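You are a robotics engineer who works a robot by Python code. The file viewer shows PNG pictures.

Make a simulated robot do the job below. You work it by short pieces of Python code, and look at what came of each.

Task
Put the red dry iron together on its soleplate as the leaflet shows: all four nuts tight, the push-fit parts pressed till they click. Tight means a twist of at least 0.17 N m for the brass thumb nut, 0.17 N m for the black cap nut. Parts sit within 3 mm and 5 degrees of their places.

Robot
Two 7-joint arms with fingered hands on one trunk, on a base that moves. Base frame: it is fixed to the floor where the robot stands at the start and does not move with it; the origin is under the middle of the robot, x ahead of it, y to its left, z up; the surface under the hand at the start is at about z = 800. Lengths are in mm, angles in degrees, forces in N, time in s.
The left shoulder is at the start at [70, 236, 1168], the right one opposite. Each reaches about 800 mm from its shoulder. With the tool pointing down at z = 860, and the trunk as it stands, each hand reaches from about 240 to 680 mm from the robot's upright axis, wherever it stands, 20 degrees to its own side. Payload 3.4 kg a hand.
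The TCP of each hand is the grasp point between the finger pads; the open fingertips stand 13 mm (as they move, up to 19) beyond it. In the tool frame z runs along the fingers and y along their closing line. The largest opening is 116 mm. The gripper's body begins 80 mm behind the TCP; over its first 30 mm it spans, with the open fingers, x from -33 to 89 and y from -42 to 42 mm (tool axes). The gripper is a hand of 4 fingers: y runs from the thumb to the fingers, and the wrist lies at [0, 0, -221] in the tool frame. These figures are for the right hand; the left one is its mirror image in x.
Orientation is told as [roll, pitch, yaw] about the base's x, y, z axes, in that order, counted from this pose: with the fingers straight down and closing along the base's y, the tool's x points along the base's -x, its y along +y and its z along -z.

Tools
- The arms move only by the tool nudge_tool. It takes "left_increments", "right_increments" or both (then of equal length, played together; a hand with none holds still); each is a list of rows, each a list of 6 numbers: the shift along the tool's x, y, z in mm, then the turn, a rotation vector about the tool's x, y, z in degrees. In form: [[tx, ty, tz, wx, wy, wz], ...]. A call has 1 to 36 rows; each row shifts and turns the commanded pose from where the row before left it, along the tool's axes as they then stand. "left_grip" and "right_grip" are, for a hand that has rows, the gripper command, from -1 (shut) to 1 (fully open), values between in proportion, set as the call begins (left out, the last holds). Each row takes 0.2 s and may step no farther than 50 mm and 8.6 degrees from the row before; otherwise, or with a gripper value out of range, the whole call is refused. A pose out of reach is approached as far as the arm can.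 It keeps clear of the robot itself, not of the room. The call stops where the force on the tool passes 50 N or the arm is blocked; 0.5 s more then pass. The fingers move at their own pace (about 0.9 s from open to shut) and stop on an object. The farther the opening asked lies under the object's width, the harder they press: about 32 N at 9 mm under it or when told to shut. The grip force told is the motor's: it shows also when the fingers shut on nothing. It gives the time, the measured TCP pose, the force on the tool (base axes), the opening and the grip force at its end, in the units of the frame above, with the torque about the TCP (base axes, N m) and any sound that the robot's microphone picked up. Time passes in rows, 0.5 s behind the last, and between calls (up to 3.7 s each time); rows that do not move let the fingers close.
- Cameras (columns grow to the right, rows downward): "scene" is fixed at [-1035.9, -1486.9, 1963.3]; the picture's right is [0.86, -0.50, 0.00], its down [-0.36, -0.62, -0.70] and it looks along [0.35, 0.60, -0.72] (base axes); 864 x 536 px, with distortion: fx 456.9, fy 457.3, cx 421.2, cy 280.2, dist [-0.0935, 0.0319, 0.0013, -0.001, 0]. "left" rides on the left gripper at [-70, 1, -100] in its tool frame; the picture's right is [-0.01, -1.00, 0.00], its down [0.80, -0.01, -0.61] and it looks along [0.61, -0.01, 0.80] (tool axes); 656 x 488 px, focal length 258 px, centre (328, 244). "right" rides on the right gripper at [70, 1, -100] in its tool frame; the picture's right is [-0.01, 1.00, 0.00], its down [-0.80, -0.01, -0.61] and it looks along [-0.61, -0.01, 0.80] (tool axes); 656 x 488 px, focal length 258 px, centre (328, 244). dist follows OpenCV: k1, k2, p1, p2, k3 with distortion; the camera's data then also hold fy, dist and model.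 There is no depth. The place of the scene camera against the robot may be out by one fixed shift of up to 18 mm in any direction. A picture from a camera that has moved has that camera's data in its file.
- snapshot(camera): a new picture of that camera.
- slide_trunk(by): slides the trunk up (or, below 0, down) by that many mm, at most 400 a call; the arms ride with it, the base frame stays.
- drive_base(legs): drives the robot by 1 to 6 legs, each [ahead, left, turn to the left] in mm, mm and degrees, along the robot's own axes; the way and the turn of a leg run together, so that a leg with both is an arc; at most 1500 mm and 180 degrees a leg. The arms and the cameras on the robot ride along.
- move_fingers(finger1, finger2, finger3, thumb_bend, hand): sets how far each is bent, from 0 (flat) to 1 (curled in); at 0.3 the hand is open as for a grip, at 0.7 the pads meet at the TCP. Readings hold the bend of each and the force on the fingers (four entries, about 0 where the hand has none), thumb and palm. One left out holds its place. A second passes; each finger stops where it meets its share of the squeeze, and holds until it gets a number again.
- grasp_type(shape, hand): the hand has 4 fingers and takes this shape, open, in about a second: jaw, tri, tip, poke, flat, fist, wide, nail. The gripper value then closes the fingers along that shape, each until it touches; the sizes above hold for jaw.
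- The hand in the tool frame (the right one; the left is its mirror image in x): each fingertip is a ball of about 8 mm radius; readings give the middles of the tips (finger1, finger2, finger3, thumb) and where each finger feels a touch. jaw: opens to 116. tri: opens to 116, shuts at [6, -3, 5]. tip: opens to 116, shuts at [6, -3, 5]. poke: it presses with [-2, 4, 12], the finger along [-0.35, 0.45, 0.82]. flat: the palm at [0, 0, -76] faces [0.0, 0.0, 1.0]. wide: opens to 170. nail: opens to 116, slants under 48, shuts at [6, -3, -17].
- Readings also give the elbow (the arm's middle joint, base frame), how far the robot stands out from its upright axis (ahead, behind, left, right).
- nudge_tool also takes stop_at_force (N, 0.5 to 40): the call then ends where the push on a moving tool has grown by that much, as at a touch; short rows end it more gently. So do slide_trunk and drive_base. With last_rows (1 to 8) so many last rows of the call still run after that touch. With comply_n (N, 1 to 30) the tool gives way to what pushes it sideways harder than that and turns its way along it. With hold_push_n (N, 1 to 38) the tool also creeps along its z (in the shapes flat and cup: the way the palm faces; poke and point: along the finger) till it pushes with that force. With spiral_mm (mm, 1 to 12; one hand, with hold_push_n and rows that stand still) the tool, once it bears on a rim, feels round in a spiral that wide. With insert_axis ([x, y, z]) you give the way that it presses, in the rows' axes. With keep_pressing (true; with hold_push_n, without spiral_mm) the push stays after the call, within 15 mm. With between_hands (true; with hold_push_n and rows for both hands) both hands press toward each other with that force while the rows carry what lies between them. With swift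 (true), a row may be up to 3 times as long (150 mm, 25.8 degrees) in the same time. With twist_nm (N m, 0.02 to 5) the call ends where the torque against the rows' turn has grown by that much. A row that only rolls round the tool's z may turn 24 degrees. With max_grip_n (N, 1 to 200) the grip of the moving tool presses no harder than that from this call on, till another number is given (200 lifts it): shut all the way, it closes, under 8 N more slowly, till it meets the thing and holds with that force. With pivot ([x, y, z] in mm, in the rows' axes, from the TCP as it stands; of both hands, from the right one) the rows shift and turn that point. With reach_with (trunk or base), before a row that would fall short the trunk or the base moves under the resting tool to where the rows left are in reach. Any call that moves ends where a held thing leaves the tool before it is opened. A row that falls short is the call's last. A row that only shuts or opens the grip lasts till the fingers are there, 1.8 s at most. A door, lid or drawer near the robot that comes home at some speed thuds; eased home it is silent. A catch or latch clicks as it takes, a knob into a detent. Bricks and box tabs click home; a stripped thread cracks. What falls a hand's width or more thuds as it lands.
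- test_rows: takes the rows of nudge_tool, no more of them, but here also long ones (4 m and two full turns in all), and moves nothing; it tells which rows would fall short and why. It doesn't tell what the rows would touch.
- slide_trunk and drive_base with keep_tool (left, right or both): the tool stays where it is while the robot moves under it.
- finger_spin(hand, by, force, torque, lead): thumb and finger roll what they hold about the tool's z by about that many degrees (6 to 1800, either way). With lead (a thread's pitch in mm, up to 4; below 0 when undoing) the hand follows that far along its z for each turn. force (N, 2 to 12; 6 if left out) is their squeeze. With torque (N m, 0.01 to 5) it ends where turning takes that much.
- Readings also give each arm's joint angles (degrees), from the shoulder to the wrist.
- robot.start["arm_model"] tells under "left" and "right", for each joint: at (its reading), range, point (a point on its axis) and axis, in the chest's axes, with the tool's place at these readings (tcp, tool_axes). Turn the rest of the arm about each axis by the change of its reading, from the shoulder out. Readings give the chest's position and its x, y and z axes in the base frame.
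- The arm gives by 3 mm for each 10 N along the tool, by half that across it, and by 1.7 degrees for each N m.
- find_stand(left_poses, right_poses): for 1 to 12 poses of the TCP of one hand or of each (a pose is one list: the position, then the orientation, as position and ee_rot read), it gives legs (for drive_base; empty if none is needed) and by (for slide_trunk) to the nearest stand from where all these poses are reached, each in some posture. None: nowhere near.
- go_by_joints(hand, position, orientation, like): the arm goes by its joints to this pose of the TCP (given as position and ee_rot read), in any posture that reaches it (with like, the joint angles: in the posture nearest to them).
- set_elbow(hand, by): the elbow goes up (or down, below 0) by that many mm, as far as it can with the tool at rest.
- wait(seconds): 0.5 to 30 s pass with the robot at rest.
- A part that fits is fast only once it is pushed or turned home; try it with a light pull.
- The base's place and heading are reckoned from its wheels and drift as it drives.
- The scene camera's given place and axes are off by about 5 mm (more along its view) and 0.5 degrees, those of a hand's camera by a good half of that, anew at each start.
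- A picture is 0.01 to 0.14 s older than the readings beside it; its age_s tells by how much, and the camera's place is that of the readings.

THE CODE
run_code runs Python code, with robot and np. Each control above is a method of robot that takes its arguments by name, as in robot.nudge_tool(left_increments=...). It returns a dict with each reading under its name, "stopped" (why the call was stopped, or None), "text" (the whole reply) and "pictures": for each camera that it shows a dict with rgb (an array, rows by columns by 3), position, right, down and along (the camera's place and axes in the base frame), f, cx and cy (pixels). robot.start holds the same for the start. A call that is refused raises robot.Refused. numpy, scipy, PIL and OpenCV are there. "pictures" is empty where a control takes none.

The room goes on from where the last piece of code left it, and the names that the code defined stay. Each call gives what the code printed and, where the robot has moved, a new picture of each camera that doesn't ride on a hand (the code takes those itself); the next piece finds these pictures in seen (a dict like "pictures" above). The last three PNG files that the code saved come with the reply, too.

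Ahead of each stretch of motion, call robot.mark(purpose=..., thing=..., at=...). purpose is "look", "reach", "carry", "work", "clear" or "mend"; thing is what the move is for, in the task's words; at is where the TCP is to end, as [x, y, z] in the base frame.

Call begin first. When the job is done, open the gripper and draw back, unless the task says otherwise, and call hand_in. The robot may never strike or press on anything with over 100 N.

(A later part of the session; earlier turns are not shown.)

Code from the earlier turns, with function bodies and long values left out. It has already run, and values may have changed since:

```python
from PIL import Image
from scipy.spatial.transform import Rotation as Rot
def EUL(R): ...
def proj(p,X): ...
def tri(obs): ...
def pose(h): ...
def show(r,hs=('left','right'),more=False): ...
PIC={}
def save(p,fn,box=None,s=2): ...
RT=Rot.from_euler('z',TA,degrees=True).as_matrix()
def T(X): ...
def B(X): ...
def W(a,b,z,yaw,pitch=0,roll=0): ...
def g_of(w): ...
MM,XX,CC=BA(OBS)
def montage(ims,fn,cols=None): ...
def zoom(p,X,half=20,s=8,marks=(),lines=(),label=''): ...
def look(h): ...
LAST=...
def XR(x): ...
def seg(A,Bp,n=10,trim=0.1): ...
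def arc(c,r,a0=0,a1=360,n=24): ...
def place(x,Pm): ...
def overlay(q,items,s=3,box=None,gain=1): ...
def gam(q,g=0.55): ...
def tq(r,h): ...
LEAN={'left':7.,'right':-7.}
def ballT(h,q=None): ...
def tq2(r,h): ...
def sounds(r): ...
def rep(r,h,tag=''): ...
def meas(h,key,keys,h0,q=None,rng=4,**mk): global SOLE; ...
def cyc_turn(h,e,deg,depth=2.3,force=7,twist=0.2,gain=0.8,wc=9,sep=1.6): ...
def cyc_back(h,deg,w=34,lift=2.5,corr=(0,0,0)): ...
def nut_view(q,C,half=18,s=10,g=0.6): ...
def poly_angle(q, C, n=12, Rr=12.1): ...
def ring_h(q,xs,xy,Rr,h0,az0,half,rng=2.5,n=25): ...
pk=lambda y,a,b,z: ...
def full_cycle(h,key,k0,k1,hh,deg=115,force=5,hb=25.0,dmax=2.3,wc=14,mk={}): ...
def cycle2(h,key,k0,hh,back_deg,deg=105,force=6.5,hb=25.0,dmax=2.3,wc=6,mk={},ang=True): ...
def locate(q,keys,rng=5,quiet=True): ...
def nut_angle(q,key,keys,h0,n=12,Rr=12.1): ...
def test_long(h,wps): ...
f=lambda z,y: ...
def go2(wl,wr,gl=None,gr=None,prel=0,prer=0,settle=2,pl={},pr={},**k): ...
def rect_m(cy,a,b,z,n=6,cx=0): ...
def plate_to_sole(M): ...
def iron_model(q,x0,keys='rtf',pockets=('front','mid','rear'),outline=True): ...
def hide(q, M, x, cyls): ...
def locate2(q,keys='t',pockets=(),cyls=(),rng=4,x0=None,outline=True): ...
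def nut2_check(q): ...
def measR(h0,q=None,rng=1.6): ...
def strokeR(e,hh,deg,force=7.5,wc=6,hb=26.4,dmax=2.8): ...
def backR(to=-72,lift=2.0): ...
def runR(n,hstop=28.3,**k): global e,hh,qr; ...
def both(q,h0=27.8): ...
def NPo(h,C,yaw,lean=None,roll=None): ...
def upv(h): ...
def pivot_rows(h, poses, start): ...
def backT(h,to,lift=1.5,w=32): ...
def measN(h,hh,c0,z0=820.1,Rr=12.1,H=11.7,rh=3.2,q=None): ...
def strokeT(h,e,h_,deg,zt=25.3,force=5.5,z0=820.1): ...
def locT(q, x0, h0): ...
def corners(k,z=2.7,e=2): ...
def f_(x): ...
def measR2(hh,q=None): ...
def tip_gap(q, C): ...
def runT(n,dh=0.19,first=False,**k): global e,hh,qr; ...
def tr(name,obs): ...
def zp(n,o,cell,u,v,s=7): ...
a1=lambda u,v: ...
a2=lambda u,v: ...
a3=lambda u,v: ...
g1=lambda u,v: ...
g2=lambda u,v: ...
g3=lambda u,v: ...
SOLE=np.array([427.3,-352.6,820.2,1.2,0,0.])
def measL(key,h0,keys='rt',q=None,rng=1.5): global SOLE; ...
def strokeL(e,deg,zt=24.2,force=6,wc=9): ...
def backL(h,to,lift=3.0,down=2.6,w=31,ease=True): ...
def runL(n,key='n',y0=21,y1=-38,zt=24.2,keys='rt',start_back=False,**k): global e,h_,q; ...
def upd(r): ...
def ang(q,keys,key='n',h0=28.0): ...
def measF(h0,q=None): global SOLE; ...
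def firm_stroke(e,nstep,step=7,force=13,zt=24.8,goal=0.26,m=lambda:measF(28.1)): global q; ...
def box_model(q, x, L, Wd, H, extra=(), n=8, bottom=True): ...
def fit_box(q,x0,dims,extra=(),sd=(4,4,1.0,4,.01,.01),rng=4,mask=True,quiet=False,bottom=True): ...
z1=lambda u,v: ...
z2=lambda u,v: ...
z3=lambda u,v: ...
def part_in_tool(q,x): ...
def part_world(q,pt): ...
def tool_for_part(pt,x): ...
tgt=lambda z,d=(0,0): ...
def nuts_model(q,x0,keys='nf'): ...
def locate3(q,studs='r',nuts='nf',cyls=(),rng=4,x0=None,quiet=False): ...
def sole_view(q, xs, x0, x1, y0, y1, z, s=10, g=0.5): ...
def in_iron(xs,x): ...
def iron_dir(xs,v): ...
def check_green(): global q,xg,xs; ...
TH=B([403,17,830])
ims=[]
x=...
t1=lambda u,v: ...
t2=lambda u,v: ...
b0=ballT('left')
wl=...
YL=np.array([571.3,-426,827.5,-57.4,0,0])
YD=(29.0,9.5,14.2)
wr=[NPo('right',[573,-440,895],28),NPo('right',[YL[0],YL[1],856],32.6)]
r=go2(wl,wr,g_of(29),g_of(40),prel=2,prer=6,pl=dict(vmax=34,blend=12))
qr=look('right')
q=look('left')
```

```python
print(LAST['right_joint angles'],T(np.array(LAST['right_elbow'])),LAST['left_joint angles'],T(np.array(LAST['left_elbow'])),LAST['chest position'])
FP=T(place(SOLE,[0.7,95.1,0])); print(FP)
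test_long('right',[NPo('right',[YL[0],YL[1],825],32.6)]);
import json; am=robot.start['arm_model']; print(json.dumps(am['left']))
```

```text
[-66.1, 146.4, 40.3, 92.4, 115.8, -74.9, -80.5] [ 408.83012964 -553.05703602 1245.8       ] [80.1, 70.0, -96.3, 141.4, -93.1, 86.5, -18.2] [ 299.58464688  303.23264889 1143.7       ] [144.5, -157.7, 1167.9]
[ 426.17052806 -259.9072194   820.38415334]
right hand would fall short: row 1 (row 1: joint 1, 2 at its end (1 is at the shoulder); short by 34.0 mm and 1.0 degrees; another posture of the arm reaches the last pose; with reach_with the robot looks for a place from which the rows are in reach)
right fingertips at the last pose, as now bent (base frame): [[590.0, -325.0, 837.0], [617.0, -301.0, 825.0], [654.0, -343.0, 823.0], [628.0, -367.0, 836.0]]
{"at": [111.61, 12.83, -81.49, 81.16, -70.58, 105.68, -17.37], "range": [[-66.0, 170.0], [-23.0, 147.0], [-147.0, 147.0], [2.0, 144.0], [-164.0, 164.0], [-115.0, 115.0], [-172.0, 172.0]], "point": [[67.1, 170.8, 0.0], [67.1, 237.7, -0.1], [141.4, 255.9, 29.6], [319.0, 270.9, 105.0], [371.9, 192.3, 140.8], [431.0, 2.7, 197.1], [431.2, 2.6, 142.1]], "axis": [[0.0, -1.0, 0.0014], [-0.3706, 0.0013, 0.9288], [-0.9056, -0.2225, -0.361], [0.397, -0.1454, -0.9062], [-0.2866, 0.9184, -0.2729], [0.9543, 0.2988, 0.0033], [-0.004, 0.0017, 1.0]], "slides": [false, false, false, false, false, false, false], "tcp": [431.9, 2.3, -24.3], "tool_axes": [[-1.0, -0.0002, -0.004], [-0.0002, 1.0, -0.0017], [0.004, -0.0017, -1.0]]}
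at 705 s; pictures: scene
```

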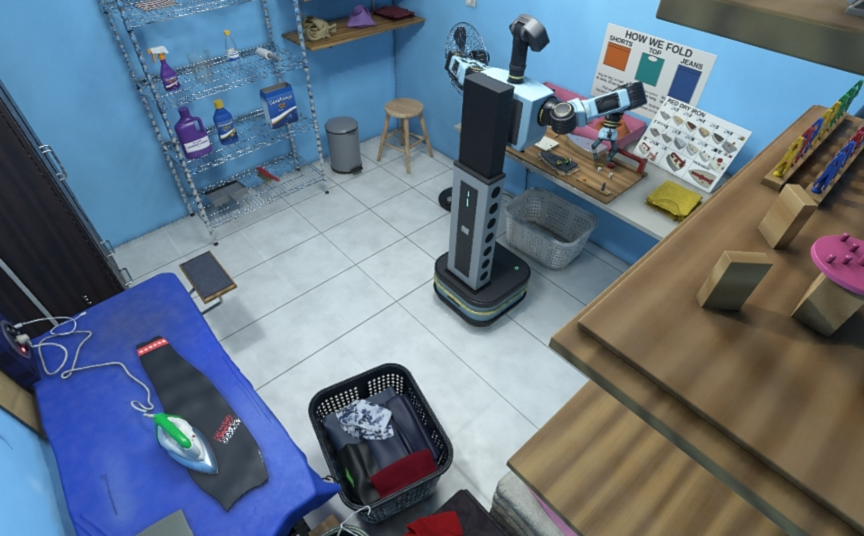

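```python
print(LAST['text'])
sc=robot.snapshot(camera='scene')['pictures']['scene']
save(sc,'s.png',box=(380,60,680,330),s=4)
save(q,'l.png',s=2); save(qr,'r.png',s=2)
import os; print(os.listdir('.'))
print([k for k in PIC.keys()][:60])
```

```text
clock: 705.4
left_position: [364.1, 88.3, 882.7]
left_ee_rot: [-0.1, 11.9, 10.1]
left_force: [0.0, -0.6, -0.2]
left_torque: [0.0, 0.02, 0.01]
left_grip_width: 29.2
left_finger_force: 0.0
left_shape: tip
left_bend: [0.6, 0.6, 0.6, 0.6]
left_finger forces: [0.1, 0.0, 0.0, 0.0, 0.1, 0.1]
left_fingertips: [[-18.6, 22.6, 5.0], [18.7, 22.7, 4.6], [19.0, -22.4, 5.4], [-18.8, -23.3, 4.9]]
left_joint angles: [80.1, 70.0, -96.3, 141.4, -93.1, 86.5, -18.2]
left_elbow: [243.6, 349.8, 1143.7]
right_position: [621.5, -336.4, 872.7]
right_ee_rot: [-0.4, 19.6, 41.8]
right_force: [-0.3, -0.3, 0.1]
right_torque: [0.01, 0.0, 0.0]
right_grip_width: 40.4
right_finger_force: 0.0
right_shape: jaw
right_bend: [0.56, 0.56, 0.56, 0.56]
right_finger forces: [0.1, 0.0, 0.1, 0.1, 0.0, 0.0]
right_fingertips: [[18.9, 28.2, 4.7], [-18.6, 27.8, 4.2], [-19.1, -28.1, 4.5], [19.4, -27.5, 4.6]]
right_joint angles: [-66.1, 146.4, 40.3, 92.4, 115.8, -74.9, -80.5]
right_elbow: [497.0, -475.4, 1245.8]
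right hand out of reach, approached as far as the arm can: row 18 (row 18: joint 1, 2 at its end (1 is at the shoulder); short by 6.0 mm and 1.0 degrees)
left joints allow a turn about the tool's z of: [150.0, -190.0]
right joints allow a turn about the tool's z of: [250.0, -90.0]
trunk travel left (down, up): [-675.0, 265.0]
robot x, y, heading: [143.5, -161.1, 9.8]
stands out: [563.0, 263.0, 543.0, 449.0]
chest position: [144.5, -157.7, 1167.9]
chest axes: [[0.9851, 0.1717, -0.0025], [-0.1717, 0.9852, -0.0002], [0.0024, 0.0006, 1.0]]
['now.json', '.link', 'r.png', '.new', 'a.png', '.mark', 'c.png', 's.png', '.shown', 'right_o.png', 'left_o.png', 'l.png', 'pics.pkl', 'printed.txt', 'pics', 'scene_o.png', 'b.png']
['L1', 'R1', 'leaf1', 'L2', 'R2', 'L3', 'L0', 'R0', 'L11', 'L12', 'L13', 'R14', 'L15', 'L16', 'L17', 'L18', 'L19', 'L20', 'L21', 'R22', 'L23', 'L24', 'L25', 'L26', 'L27', 'L28', 'L29', 'L30', 'L31', 'L32', 'L33', 'L34', 'L35', 'L36', 'L37', 'L38', 'L39', 'L40', 'L41', 'L42', 'L43', 'L44', 'L45', 'L46', 'L47', 'L48', 'L49', 'L50', 'L51', 'R52', 'L53', 'L54', 'L55', 'L56', 'L57', 'L58', 'L59', 'L60', 'L61', 'L62']
at 705 s; pictures: s.png, l.png, r.png
```

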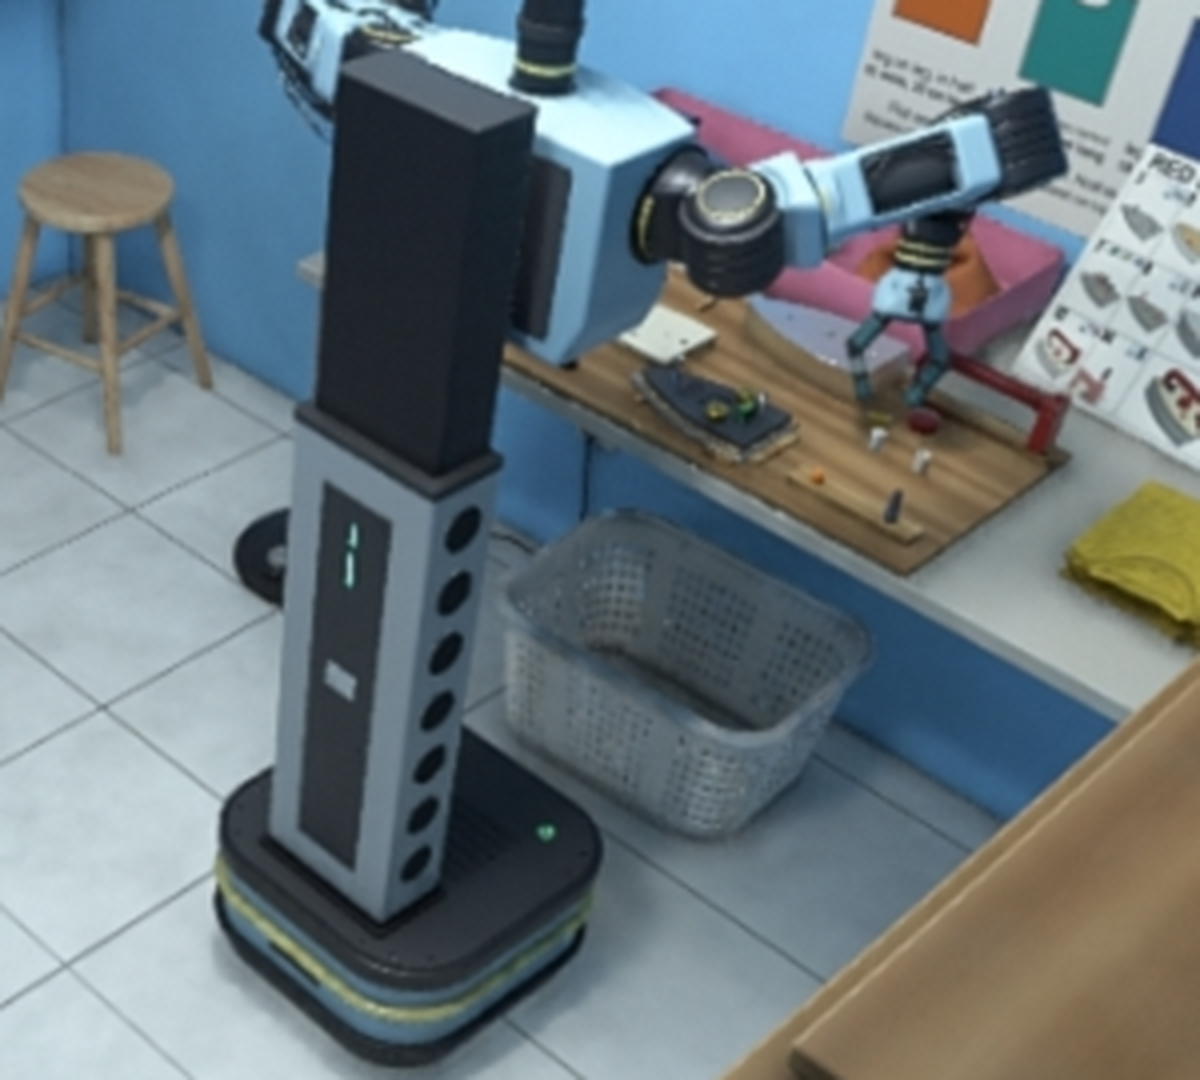

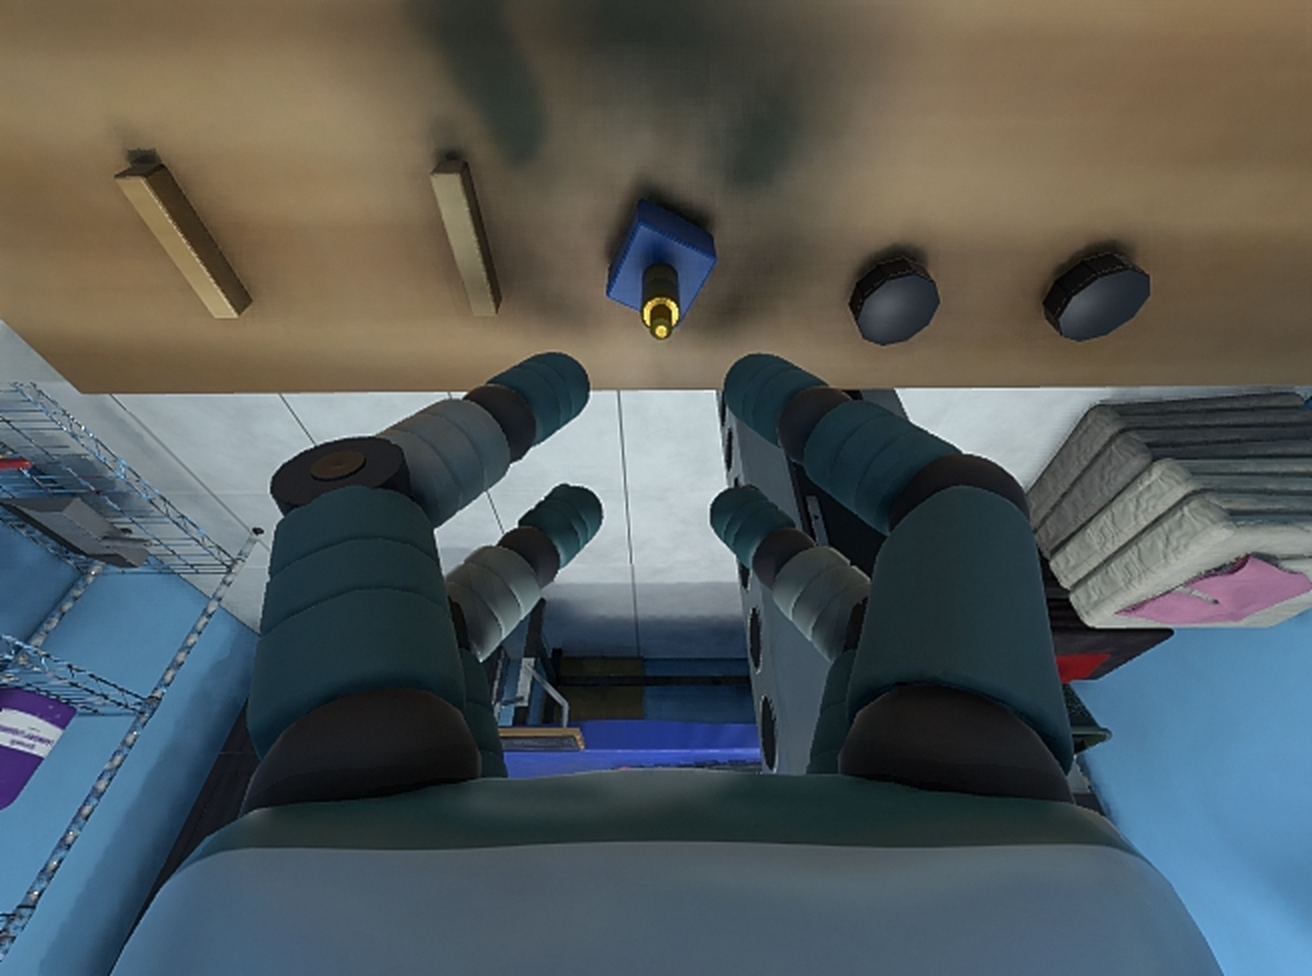

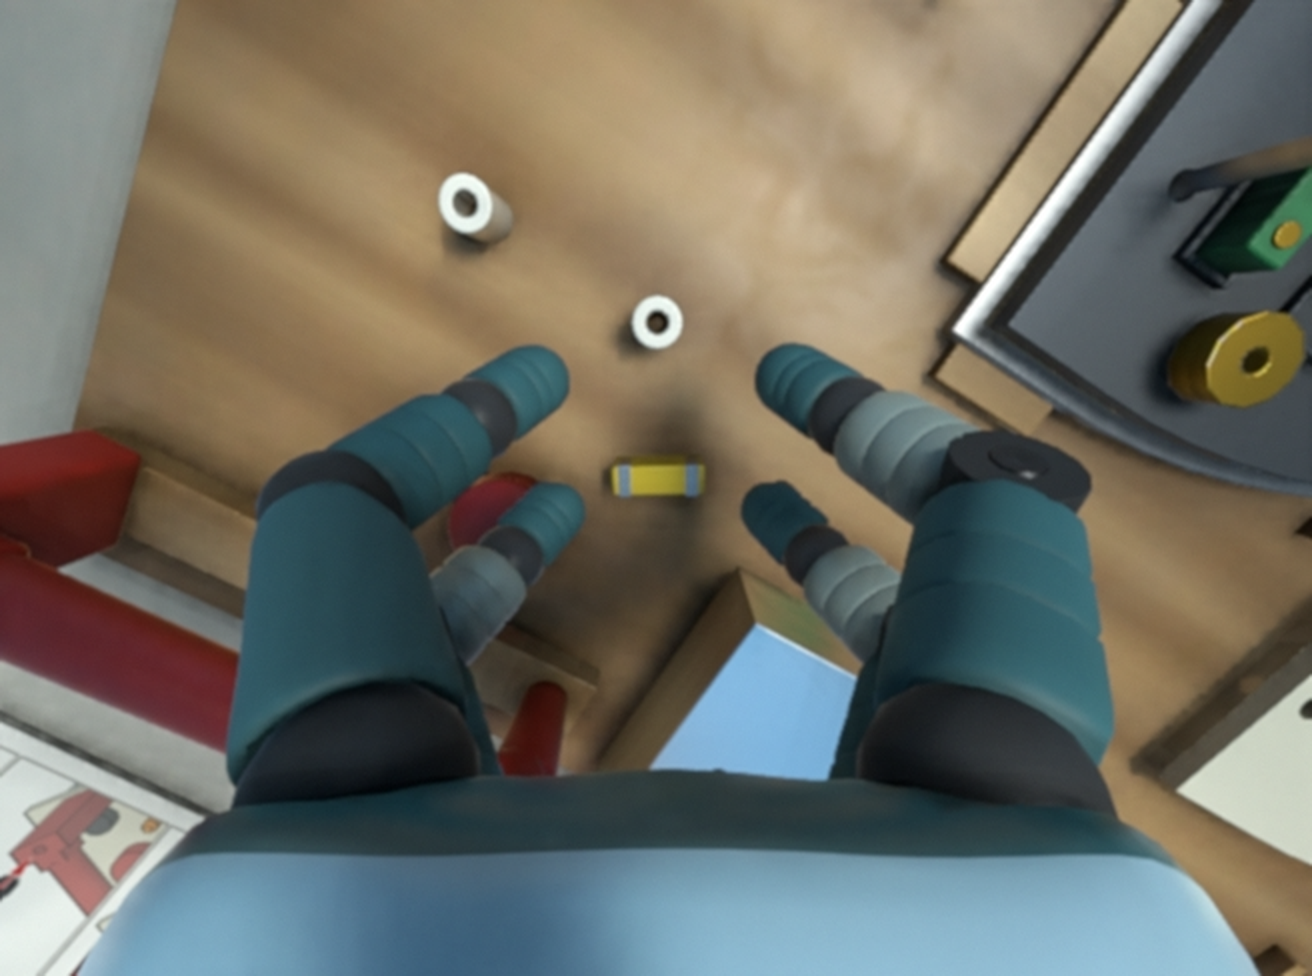

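```python
import json
am=robot.start['arm_model']
for h in ('left','right'):
    print(h, json.dumps(am[h])[:1800])
save(PIC['leaf1'],'a.png',s=2.4)
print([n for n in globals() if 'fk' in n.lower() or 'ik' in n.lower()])
```

```text
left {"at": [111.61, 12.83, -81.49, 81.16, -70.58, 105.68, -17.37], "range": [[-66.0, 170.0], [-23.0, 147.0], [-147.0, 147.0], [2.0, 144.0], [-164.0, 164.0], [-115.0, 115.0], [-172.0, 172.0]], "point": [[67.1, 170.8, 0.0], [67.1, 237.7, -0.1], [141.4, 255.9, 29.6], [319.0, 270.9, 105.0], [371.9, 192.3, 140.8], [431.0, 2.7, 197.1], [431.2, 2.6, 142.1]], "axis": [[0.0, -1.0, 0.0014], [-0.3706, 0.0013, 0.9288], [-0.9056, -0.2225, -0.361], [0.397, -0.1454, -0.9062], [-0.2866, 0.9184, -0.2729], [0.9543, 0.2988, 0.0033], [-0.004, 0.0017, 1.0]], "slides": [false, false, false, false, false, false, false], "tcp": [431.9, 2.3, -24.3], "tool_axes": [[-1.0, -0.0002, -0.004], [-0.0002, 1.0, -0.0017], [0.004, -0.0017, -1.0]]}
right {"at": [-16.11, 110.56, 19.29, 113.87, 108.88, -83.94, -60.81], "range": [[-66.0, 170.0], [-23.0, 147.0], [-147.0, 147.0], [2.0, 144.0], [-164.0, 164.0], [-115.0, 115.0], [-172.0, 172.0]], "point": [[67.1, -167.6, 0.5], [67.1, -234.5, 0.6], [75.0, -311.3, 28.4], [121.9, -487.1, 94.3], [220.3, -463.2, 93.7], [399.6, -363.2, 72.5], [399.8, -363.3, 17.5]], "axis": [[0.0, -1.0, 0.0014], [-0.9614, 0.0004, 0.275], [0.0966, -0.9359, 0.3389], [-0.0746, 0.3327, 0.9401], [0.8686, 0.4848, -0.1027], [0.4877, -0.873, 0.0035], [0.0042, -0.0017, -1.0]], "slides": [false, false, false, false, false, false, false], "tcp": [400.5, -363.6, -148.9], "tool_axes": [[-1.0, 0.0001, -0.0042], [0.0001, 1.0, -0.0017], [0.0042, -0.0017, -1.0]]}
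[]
at 705 s; pictures: a.png
```

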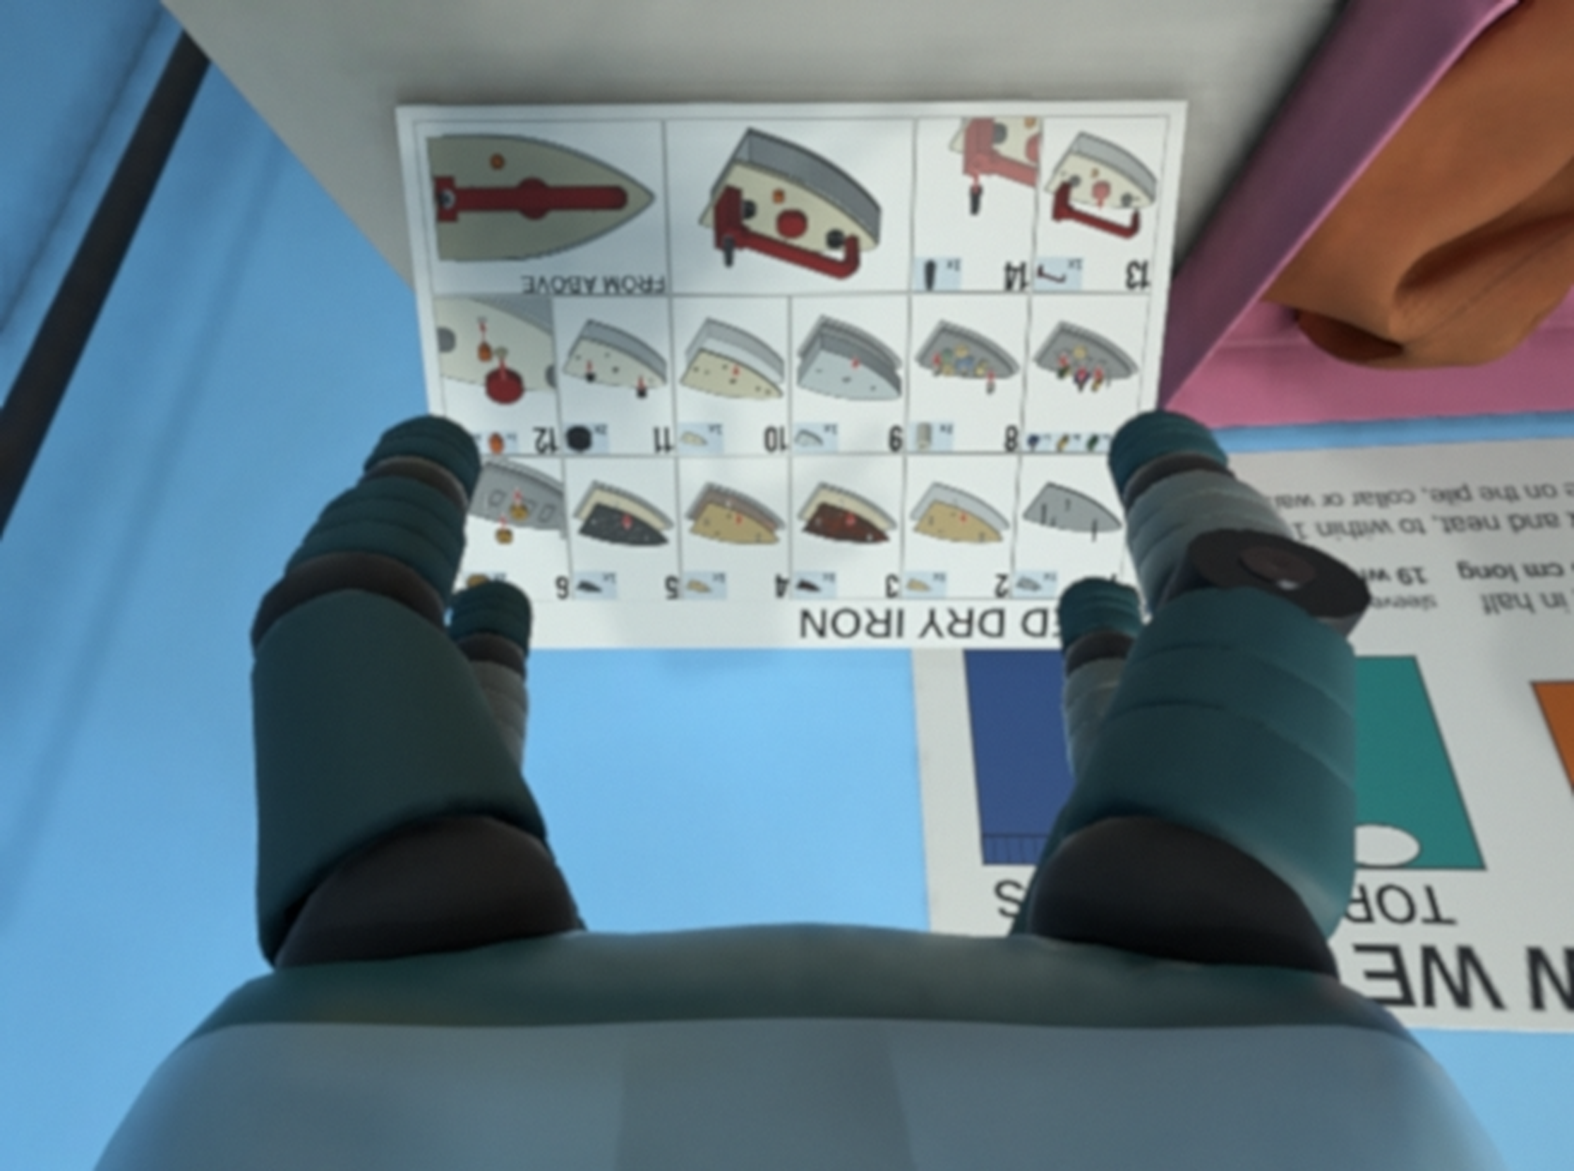

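```python
from scipy.optimize import least_squares
def FKc(h,qd):
    m=am[h]; R=np.eye(3); t=np.zeros(3); pts=[]
    for i in range(7):
        p=np.array(m['point'][i]); a=np.array(m['axis'][i]); a=a/np.linalg.norm(a)
        pts.append(R@p+t)
        Ri=Rot.from_rotvec(a*np.radians(qd[i]-m['at'][i])).as_matrix()
        t=R@(p-Ri@p)+t; R=R@Ri
    return R@np.array(m['tcp'])+t, R@np.array(m['tool_axes']).T, np.array(pts)
def chest():
    return np.array(LAST['chest position']),np.array(LAST['chest axes']).T
def FK(h,qd,dz=0):
    c,A=chest(); p,R,pts=FKc(h,qd); c=c+[0,0,dz]; return c+A@p,A@R,c+pts@A.T
for h in ('left','right'):
    p,R,pts=FK(h,LAST[h+'_joint angles']); p0,R0_=pose(h); print(h,(p-p0).round(1),Rot.from_matrix(R.T@R0_).magnitude()*57.3,pts[3].round(1),LAST[h+'_elbow'])
def IK(h,P,q0,dz=0,w=0.02):
    lo,hi=np.array(am[h]['range']).T; q0=np.clip(q0,lo+.5,hi-.5)
    def f(qd):
        p,R,_=FK(h,qd,dz); return np.r_[p-P[0],Rot.from_matrix(R.T@P[1]).as_rotvec(degrees=True)*3,w*(qd-q0)]
    s=least_squares(f,q0,bounds=(lo,hi)); return s.x,np.linalg.norm(s.fun[:6])
def postures(h,P,n=40,dz=0):
    lo,hi=np.array(am[h]['range']).T; rng=np.random.default_rng(0); out=[]
    for k in range(n):
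        qd,e=IK(h,P,rng.uniform(lo,hi),dz,0.005)
        if e<1: out.append((T(FK(h,qd,dz)[2][3]),qd,np.min(np.minimum(qd-lo,hi-qd))))
    out.sort(key=lambda o:o[0][2])
    for el,qd,m in out: print('elbow',el.round(0),'q',qd.round(0),'margin %.0f'%m)
    return out
Pg=NPo('right',[571.3,-426,824.5],32.6)
o=postures('right',Pg)
```

```text
left [-1.8  0.7  0.4] 0.20985772817593784 [ 243.6  351.8 1143.5] [243.6, 349.8, 1143.7]
right [-2.3  1.2  0.9] 0.09268985927997962 [ 497.2 -472.2 1245.1] [497.0, -475.4, 1245.8]
elbow [ 369. -564. 1031.] q [  49.   38.  -55.   88.   61. -115.  -83.] margin 0
elbow [ 369. -564. 1031.] q [  49.   38.  -55.   88.   61. -115.  -83.] margin 0
elbow [ 369. -564. 1031.] q [  49.   38.  -55.   88.   61. -115.  -83.] margin 0
elbow [ 369. -564. 1031.] q [  49.   38.  -55.   88. -119.  115.   97.] margin 0
elbow [ 369. -564. 1031.] q [  49.   38.  -55.   88. -119.  115.   97.] margin 0
elbow [ 395. -583. 1119.] q [ 77.  44. -94.  88.  86. -96. -78.] margin 19
elbow [ 426. -523. 1239.] q [ 112.   27. -147.   88.  -58.   67.   95.] margin 0
elbow [ 426. -523. 1239.] q [ 112.   27. -147.   88.  -58.   67.   95.] margin 0
at 705 s; pictures: none, as the robot has not moved
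```

```python
def best_margin(h,P,q0,dz=0):
    lo,hi=np.array(am[h]['range']).T; mid=(lo+hi)/2
    def f(qd):
        p,R,_=FK(h,qd,dz); m=np.minimum(qd-lo,hi-qd)
        return np.r_[p-P[0],Rot.from_matrix(R.T@P[1]).as_rotvec(degrees=True)*3,0.03*np.maximum(0,35-m)]
    s=least_squares(f,np.clip(q0,lo+.5,hi-.5),bounds=(lo,hi)); qd=s.x
    return qd,np.linalg.norm(s.fun[:6]),np.min(np.minimum(qd-lo,hi-qd))
jobs={'yellow':NPo('right',[571.3,-426,824.5],32.6),'front+91':NPo('right',[425,-260,848],91),'front-89':NPo('right',[425,-260,848],-89),
 'sp2':NPo('right',[528,-454,832],30,15),'stud r':NPo('right',[427,-355,856],30,15),'stud t':NPo('right',[425,-237,856],60,15),
 'dial':NPo('right',[612,-466,826],0,15),'lamp':NPo('right',[394,-457,825],0,15),'sleeve':NPo('right',[397,-560,850],0,15),
 'handle':W(668,-500,880,90),'handle on':W(427,-300,960,90),'sleeve on':NPo('right',[427,-385,1000],0,15)}
qF=np.array([-40,130,30,100,110,-80,-70.]); qN=np.array([77,44,-94,88,86,-96,-78.])
for n,P in jobs.items():
    s='%-10s'%n
    for nm,q0,dz in (('F0',qF,0),('F-70',qF,-70),('F-140',qF,-140),('N0',qN,0),('N+60',qN,60)):
        qd,e,m=best_margin('right',P,q0,dz); s+=' | %s e%.0f m%.0f'%(nm,e,m)
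    print(s,qd.round(0))
```

```text
yellow     | F0 e16 m0 | F-70 e0 m1 | F-140 e0 m2 | N0 e0 m29 | N+60 e0 m33 [  82.   38. -113.   81.   92.  -82.  -79.]
front+91   | F0 e53 m0 | F-70 e35 m0 | F-140 e24 m0 | N0 e0 m24 | N+60 e0 m29 [  87.   18. -118.  115.   78.  -85.  -81.]
front-89   | F0 e0 m2 | F-70 e0 m6 | F-140 e0 m6 | N0 e0 m10 | N+60 e0 m16 [ 25.  45. -58. 128.  53. -80.  65.]
sp2        | F0 e0 m4 | F-70 e0 m14 | F-140 e0 m16 | N0 e0 m32 | N+60 e0 m35 [  79.   54. -107.   99.   83.  -80.  -73.]
stud r     | F0 e0 m5 | F-70 e0 m10 | F-140 e0 m13 | N0 e0 m15 | N+60 e0 m21 [  83.   50. -112.  123.   81.  -80.  -45.]
stud t     | F0 e50 m0 | F-70 e32 m0 | F-140 e23 m0 | N0 e0 m26 | N+60 e0 m31 [  85.   20. -113.  113.   84.  -81.  -56.]
dial       | F0 e11 m0 | F-70 e0 m3 | F-140 e0 m6 | N0 e0 m34 | N+60 e0 m35 [  76.   43. -102.   70.   95.  -80.  -63.]
lamp       | F0 e0 m10 | F-70 e0 m6 | F-140 e0 m5 | N0 e0 m10 | N+60 e0 m17 [ 40.  76. -75. 127.  72. -80. -39.]
sleeve     | F0 e0 m16 | F-70 e0 m5 | F-140 e0 m14 | N0 e0 m17 | N+60 e0 m22 [-20.  97. -14. 122.  86. -69. -58.]
handle     | F0 e0 m0 | F-70 e0 m4 | F-140 e0 m9 | N0 e0 m17 | N+60 e0 m16 [  81.   46. -100.   69.   90.  -73. -156.]
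handle on  | F0 e0 m6 | F-70 e0 m10 | F-140 e0 m11 | N0 e0 m8 | N+60 e0 m9 [  94.   48. -104.  135.   84.  -80.  -92.]
sleeve on  | F0 e0 m13 | F-70 e0 m17 | F-140 e0 m12 | N0 e0 m13 | N+60 e0 m11 [ 112.   64. -115.  133.  108.  -86.  -25.]
at 705 s; pictures: none, as the robot has not moved
```

```python
q0=np.array(LAST['right_joint angles'])
for zl in (0,60,90):
    p,R=pose('right'); Pa=(p+[0,0,zl],R); qa,e=IK('right',Pa,q0)
    qb,e2,m=best_margin('right',Pa,qN); print('lift',zl,qa.round(0),qb.round(0),e2.round(1),m.round(0))
    for s in np.linspace(0,1,9):
        p_,R_,pts=FK('right',qa+(qb-qa)*s); print('   ',T(p_).round(0),EUL(RT.T@R_).round(0),'elbow',T(pts[3]).round(0))
save(sc,'s.png',s=2)
```

```text
lift 0 [-66. 147.  40.  92. 116. -75. -81.] [  98.   43. -116.   92.  100.  -88.  -77.] 0.0 27.0
    [ 555. -437.  873.] [-0. 20. 32.] elbow [ 410. -548. 1246.]
    [ 556. -596.  936.] [-11.  16.  10.] elbow [ 342. -604. 1287.]
    [ 501. -695.  954.] [-9. 12. -6.] elbow [ 269. -649. 1284.]
    [ 449. -717.  916.] [ -1.  13. -15.] elbow [ 216. -677. 1242.]
    [ 436. -671.  859.] [ 10.  16. -15.] elbow [ 203. -688. 1181.]
    [ 457. -586.  820.] [20. 18. -5.] elbow [ 233. -682. 1128.]
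    [ 489. -498.  814.] [23. 18.  9.] elbow [ 291. -660. 1107.]
    [ 519. -442.  833.] [16. 18. 23.] elbow [ 354. -625. 1128.]
    [ 555. -437.  873.] [-0. 20. 32.] elbow [ 400. -582. 1187.]
lift 60 [-59. 144.  42.  94. 119. -82. -82.] [ 108.   44. -119.   94.  106.  -93.  -77.] 0.0 22.0
    [ 555. -437.  933.] [-0. 20. 32.] elbow [ 394. -558. 1271.]
    [ 549. -581.  986.] [-8. 15. 11.] elbow [ 321. -611. 1302.]
    [ 500. -666.  993.] [-4. 11. -5.] elbow [ 250. -652. 1288.]
    [ 460. -681.  954.] [  6.  12. -12.] elbow [ 206. -679. 1240.]
    [ 457. -635.  903.] [ 17.  15. -10.] elbow [ 203. -688. 1180.]
    [ 479. -555.  874.] [25. 16.  1.] elbow [ 240. -681. 1134.]
    [ 506. -477.  875.] [26. 15. 15.] elbow [ 300. -659. 1124.]
    [ 528. -432.  894.] [17. 16. 27.] elbow [ 358. -626. 1156.]
    [ 555. -437.  933.] [-0. 20. 32.] elbow [ 392. -585. 1222.]
lift 90 [-55. 144.  43.  94. 120. -85. -82.] [ 113.   44. -120.   94.  110.  -95.  -78.] 0.0 20.0
    [ 555. -437.  963.] [-0. 20. 32.] elbow [ 386. -561. 1283.]
    [ 545. -575. 1013.] [-6. 15. 11.] elbow [ 311. -613. 1309.]
    [ 498. -656. 1016.] [-2. 11. -4.] elbow [ 242. -654. 1290.]
    [ 464. -669.  975.] [  9.  12. -10.] elbow [ 201. -679. 1239.]
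    [ 464. -623.  927.] [20. 14. -7.] elbow [ 203. -688. 1179.]
    [ 488. -544.  902.] [28. 15.  3.] elbow [ 244. -681. 1137.]
    [ 512. -469.  904.] [28. 14. 17.] elbow [ 304. -659. 1132.]
    [ 531. -428.  924.] [18. 15. 28.] elbow [ 359. -625. 1169.]
    [ 555. -437.  963.] [-0. 20. 32.] elbow [ 387. -585. 1239.]
at 705 s; pictures: s.png
```

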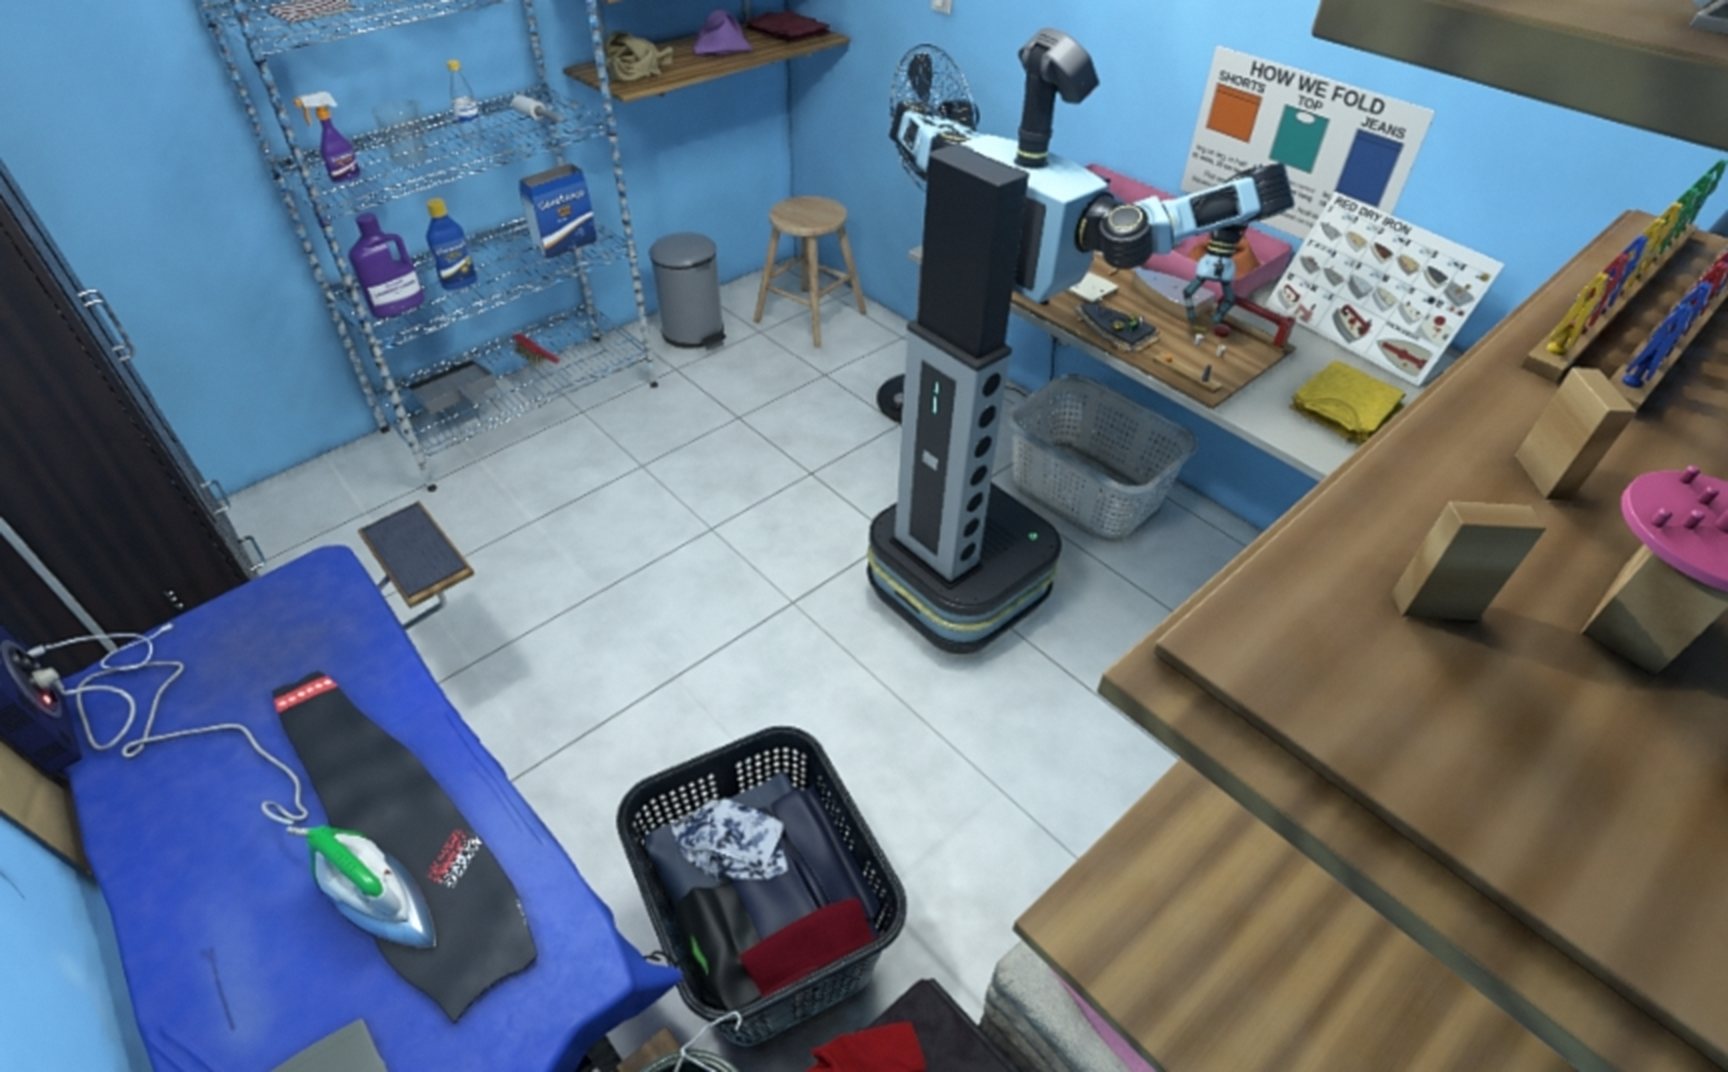

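```python
def thermo_extra(q,x):
    p,Q_=XR(np.array(x,float)); d=Q_.T@(p-q['position']); az=np.degrees(np.arctan2(d[1],d[0])); n=np.array([-np.sin(np.radians(az)),np.cos(np.radians(az)),0])
    return [arc([0,0,TH[1]],TH[0],az-75,az+75,4)[:2] if False else arc([0,0,TH[1]],TH[0],az+20,az+340,12), seg(n*TH[0]+[0,0,2],n*TH[0]+[0,0,TH[1]-2],6,0.05), seg(-n*TH[0]+[0,0,2],-n*TH[0]+[0,0,TH[1]-2],6,0.05)]
TH=(4.4,18.2)
x0=[392.5,23.5,827.8,63.9,0,0]
xT,M=fit_box(q,x0,(23,23,14.5),extra=thermo_extra(q,x0))
print('ball',ballT('left',q).round(2))
u,v=proj(q,B(xT[:3])).astype(int)
Image.fromarray(overlay(q,[place(xT,M[0]),place(xT,[[0,0,25.6]])],s=10,box=(u-50,v-50,u+50,v+60),gain=1.6)).save('a.png')
```

```text
L198 box [391.79  24.09 826.11  61.66  -0.     0.  ] Q 0.47
ball [391.36  25.02 873.64]
at 705 s; pictures: a.png
```

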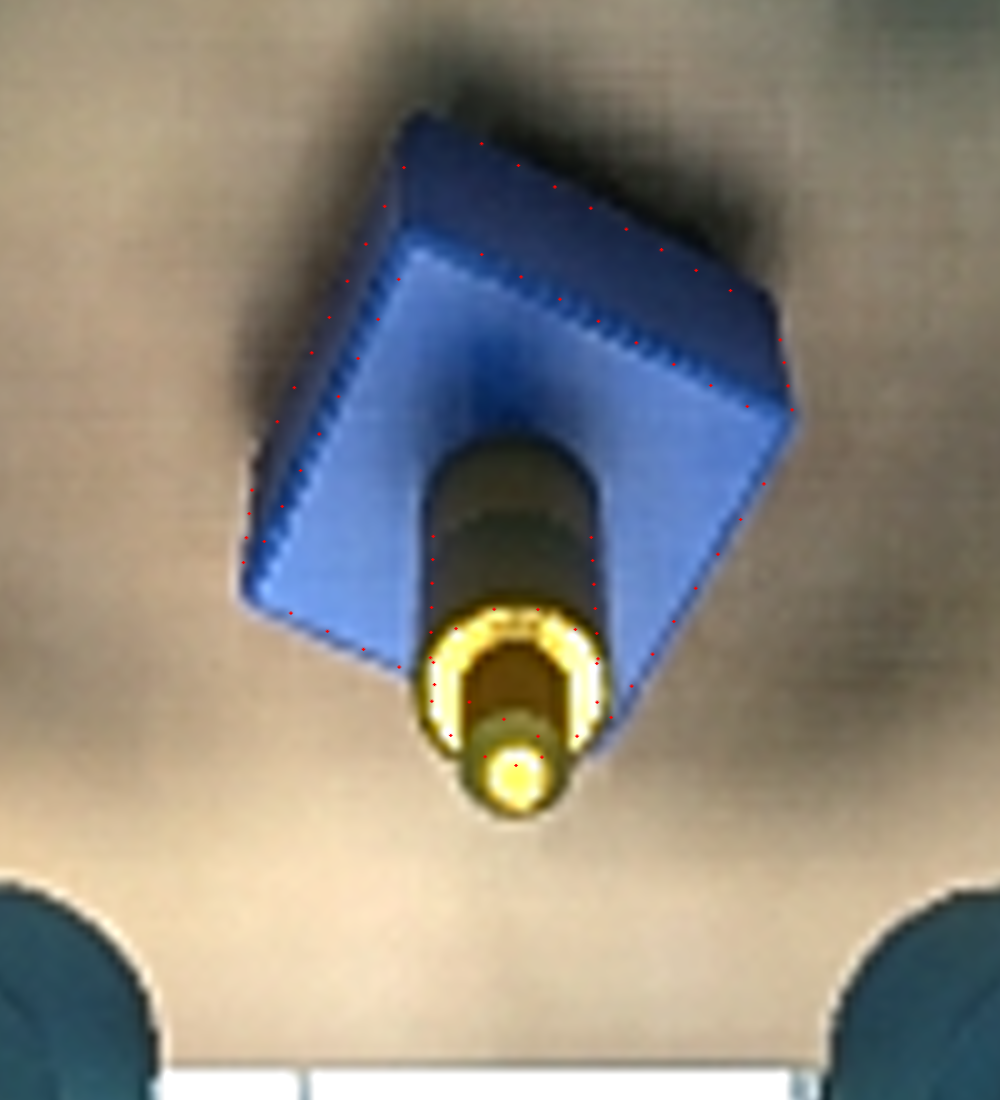

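```python
TH=(5.0,18.5); TD=(23.5,23.5,14.)
x0=[392,24,827,62.5,0,0]
xT,M=fit_box(q,x0,TD,extra=thermo_extra(q,x0),sd=(4,4,0.6,4,.01,.01))
u,v=proj(q,B(xT[:3])).astype(int)
Image.fromarray(overlay(q,[place(xT,M[0]),place(xT,[[0,0,26.5]])],s=10,box=(u-50,v-50,u+50,v+60),gain=1.6)).save('a.png')
Cg=np.r_[xT[:2],840.]
robot.mark(purpose='reach',thing='thermostat',at=NPo('left',Cg,0)[0].tolist())
p,R=pose('right')
r=go2([NPo('left',Cg,0)],[(p+[0,0,100],R)],gl=g_of(22),pl=dict(start=q['tool']),stop_at_force=None) if False else None
```

```text
L198 box [390.93  24.06 825.51  63.63  -0.    -0.  ] Q 0.62
at 705 s; pictures: a.png
```

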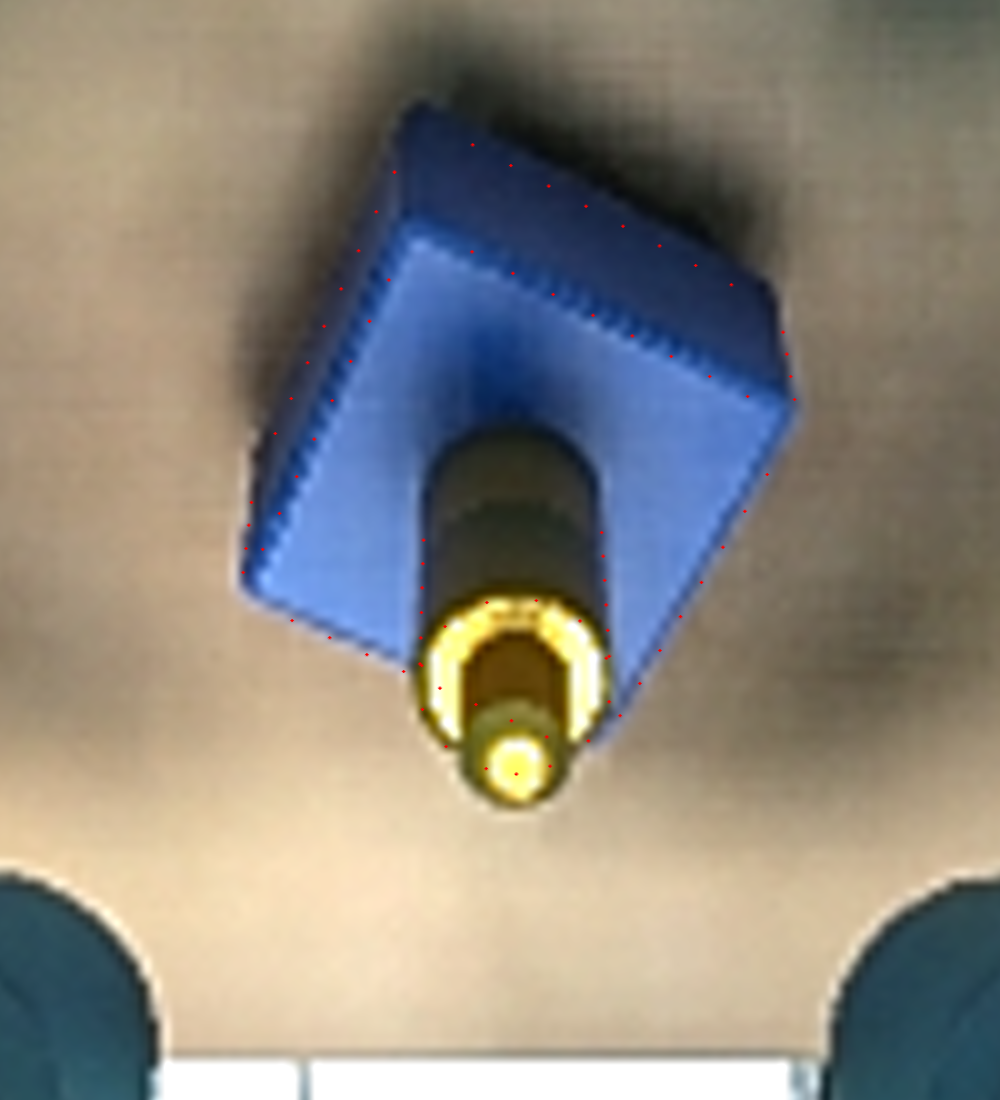

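```python
Cg=np.array([391.6,24.05,840.5]); qT0=q
robot.mark(purpose='reach',thing='thermostat',at=NPo('left',Cg,0)[0].tolist())
p,R=pose('right')
r=go2([NPo('left',Cg,0)],[(p+[0,0,100],R)],gl=g_of(22),pl=dict(start=q['tool'],vmax=12),pr=dict(vmax=25))
show(r); q=look('left'); print('ball',ballT('left',q).round(2))
x0=[391.6,24,826.5,63.5,0,0]
xT,M=fit_box(q,x0,TD,extra=thermo_extra(q,x0),sd=(4,4,0.8,4,.01,.01),rng=3)
u,v=proj(q,B(xT[:3])).astype(int)
Image.fromarray(overlay(q,[place(xT,M[0]),place(xT,[[0,0,26.5]])],s=6,box=(u-90,v-60,u+90,v+90),gain=1.6)).save('a.png')
```

```text
rows 6
t 707.1 stopped: None
  left pos [364.8, 86.8, 849.6] rot [-0.1, 12.0, 9.6] F [0.5, 0.0, -0.2] T [0.03, -0.01, -0.02] w 21.8 gf 0.0
  right pos [621.8, -337.7, 971.4] rot [-0.4, 19.5, 41.8] F [1.0, 0.3, 0.1] T [0.0, 0.02, 0.01] w 40.4 gf 0.0
  | left joints allow a turn about the tool's z of: [150.0, -190.0]
  | right joints allow a turn about the tool's z of: [250.0, -90.0]
L199 tool(T) [374.03  23.45 849.14] [-0.07 12.01 -0.19] read [374.3  23.4 849.6]
ball [391.57  23.39 840.3 ]
L199 box [392.72  23.57 828.14  64.73   0.    -0.  ] Q 0.70
at 707 s; pictures: scene, a.png
```

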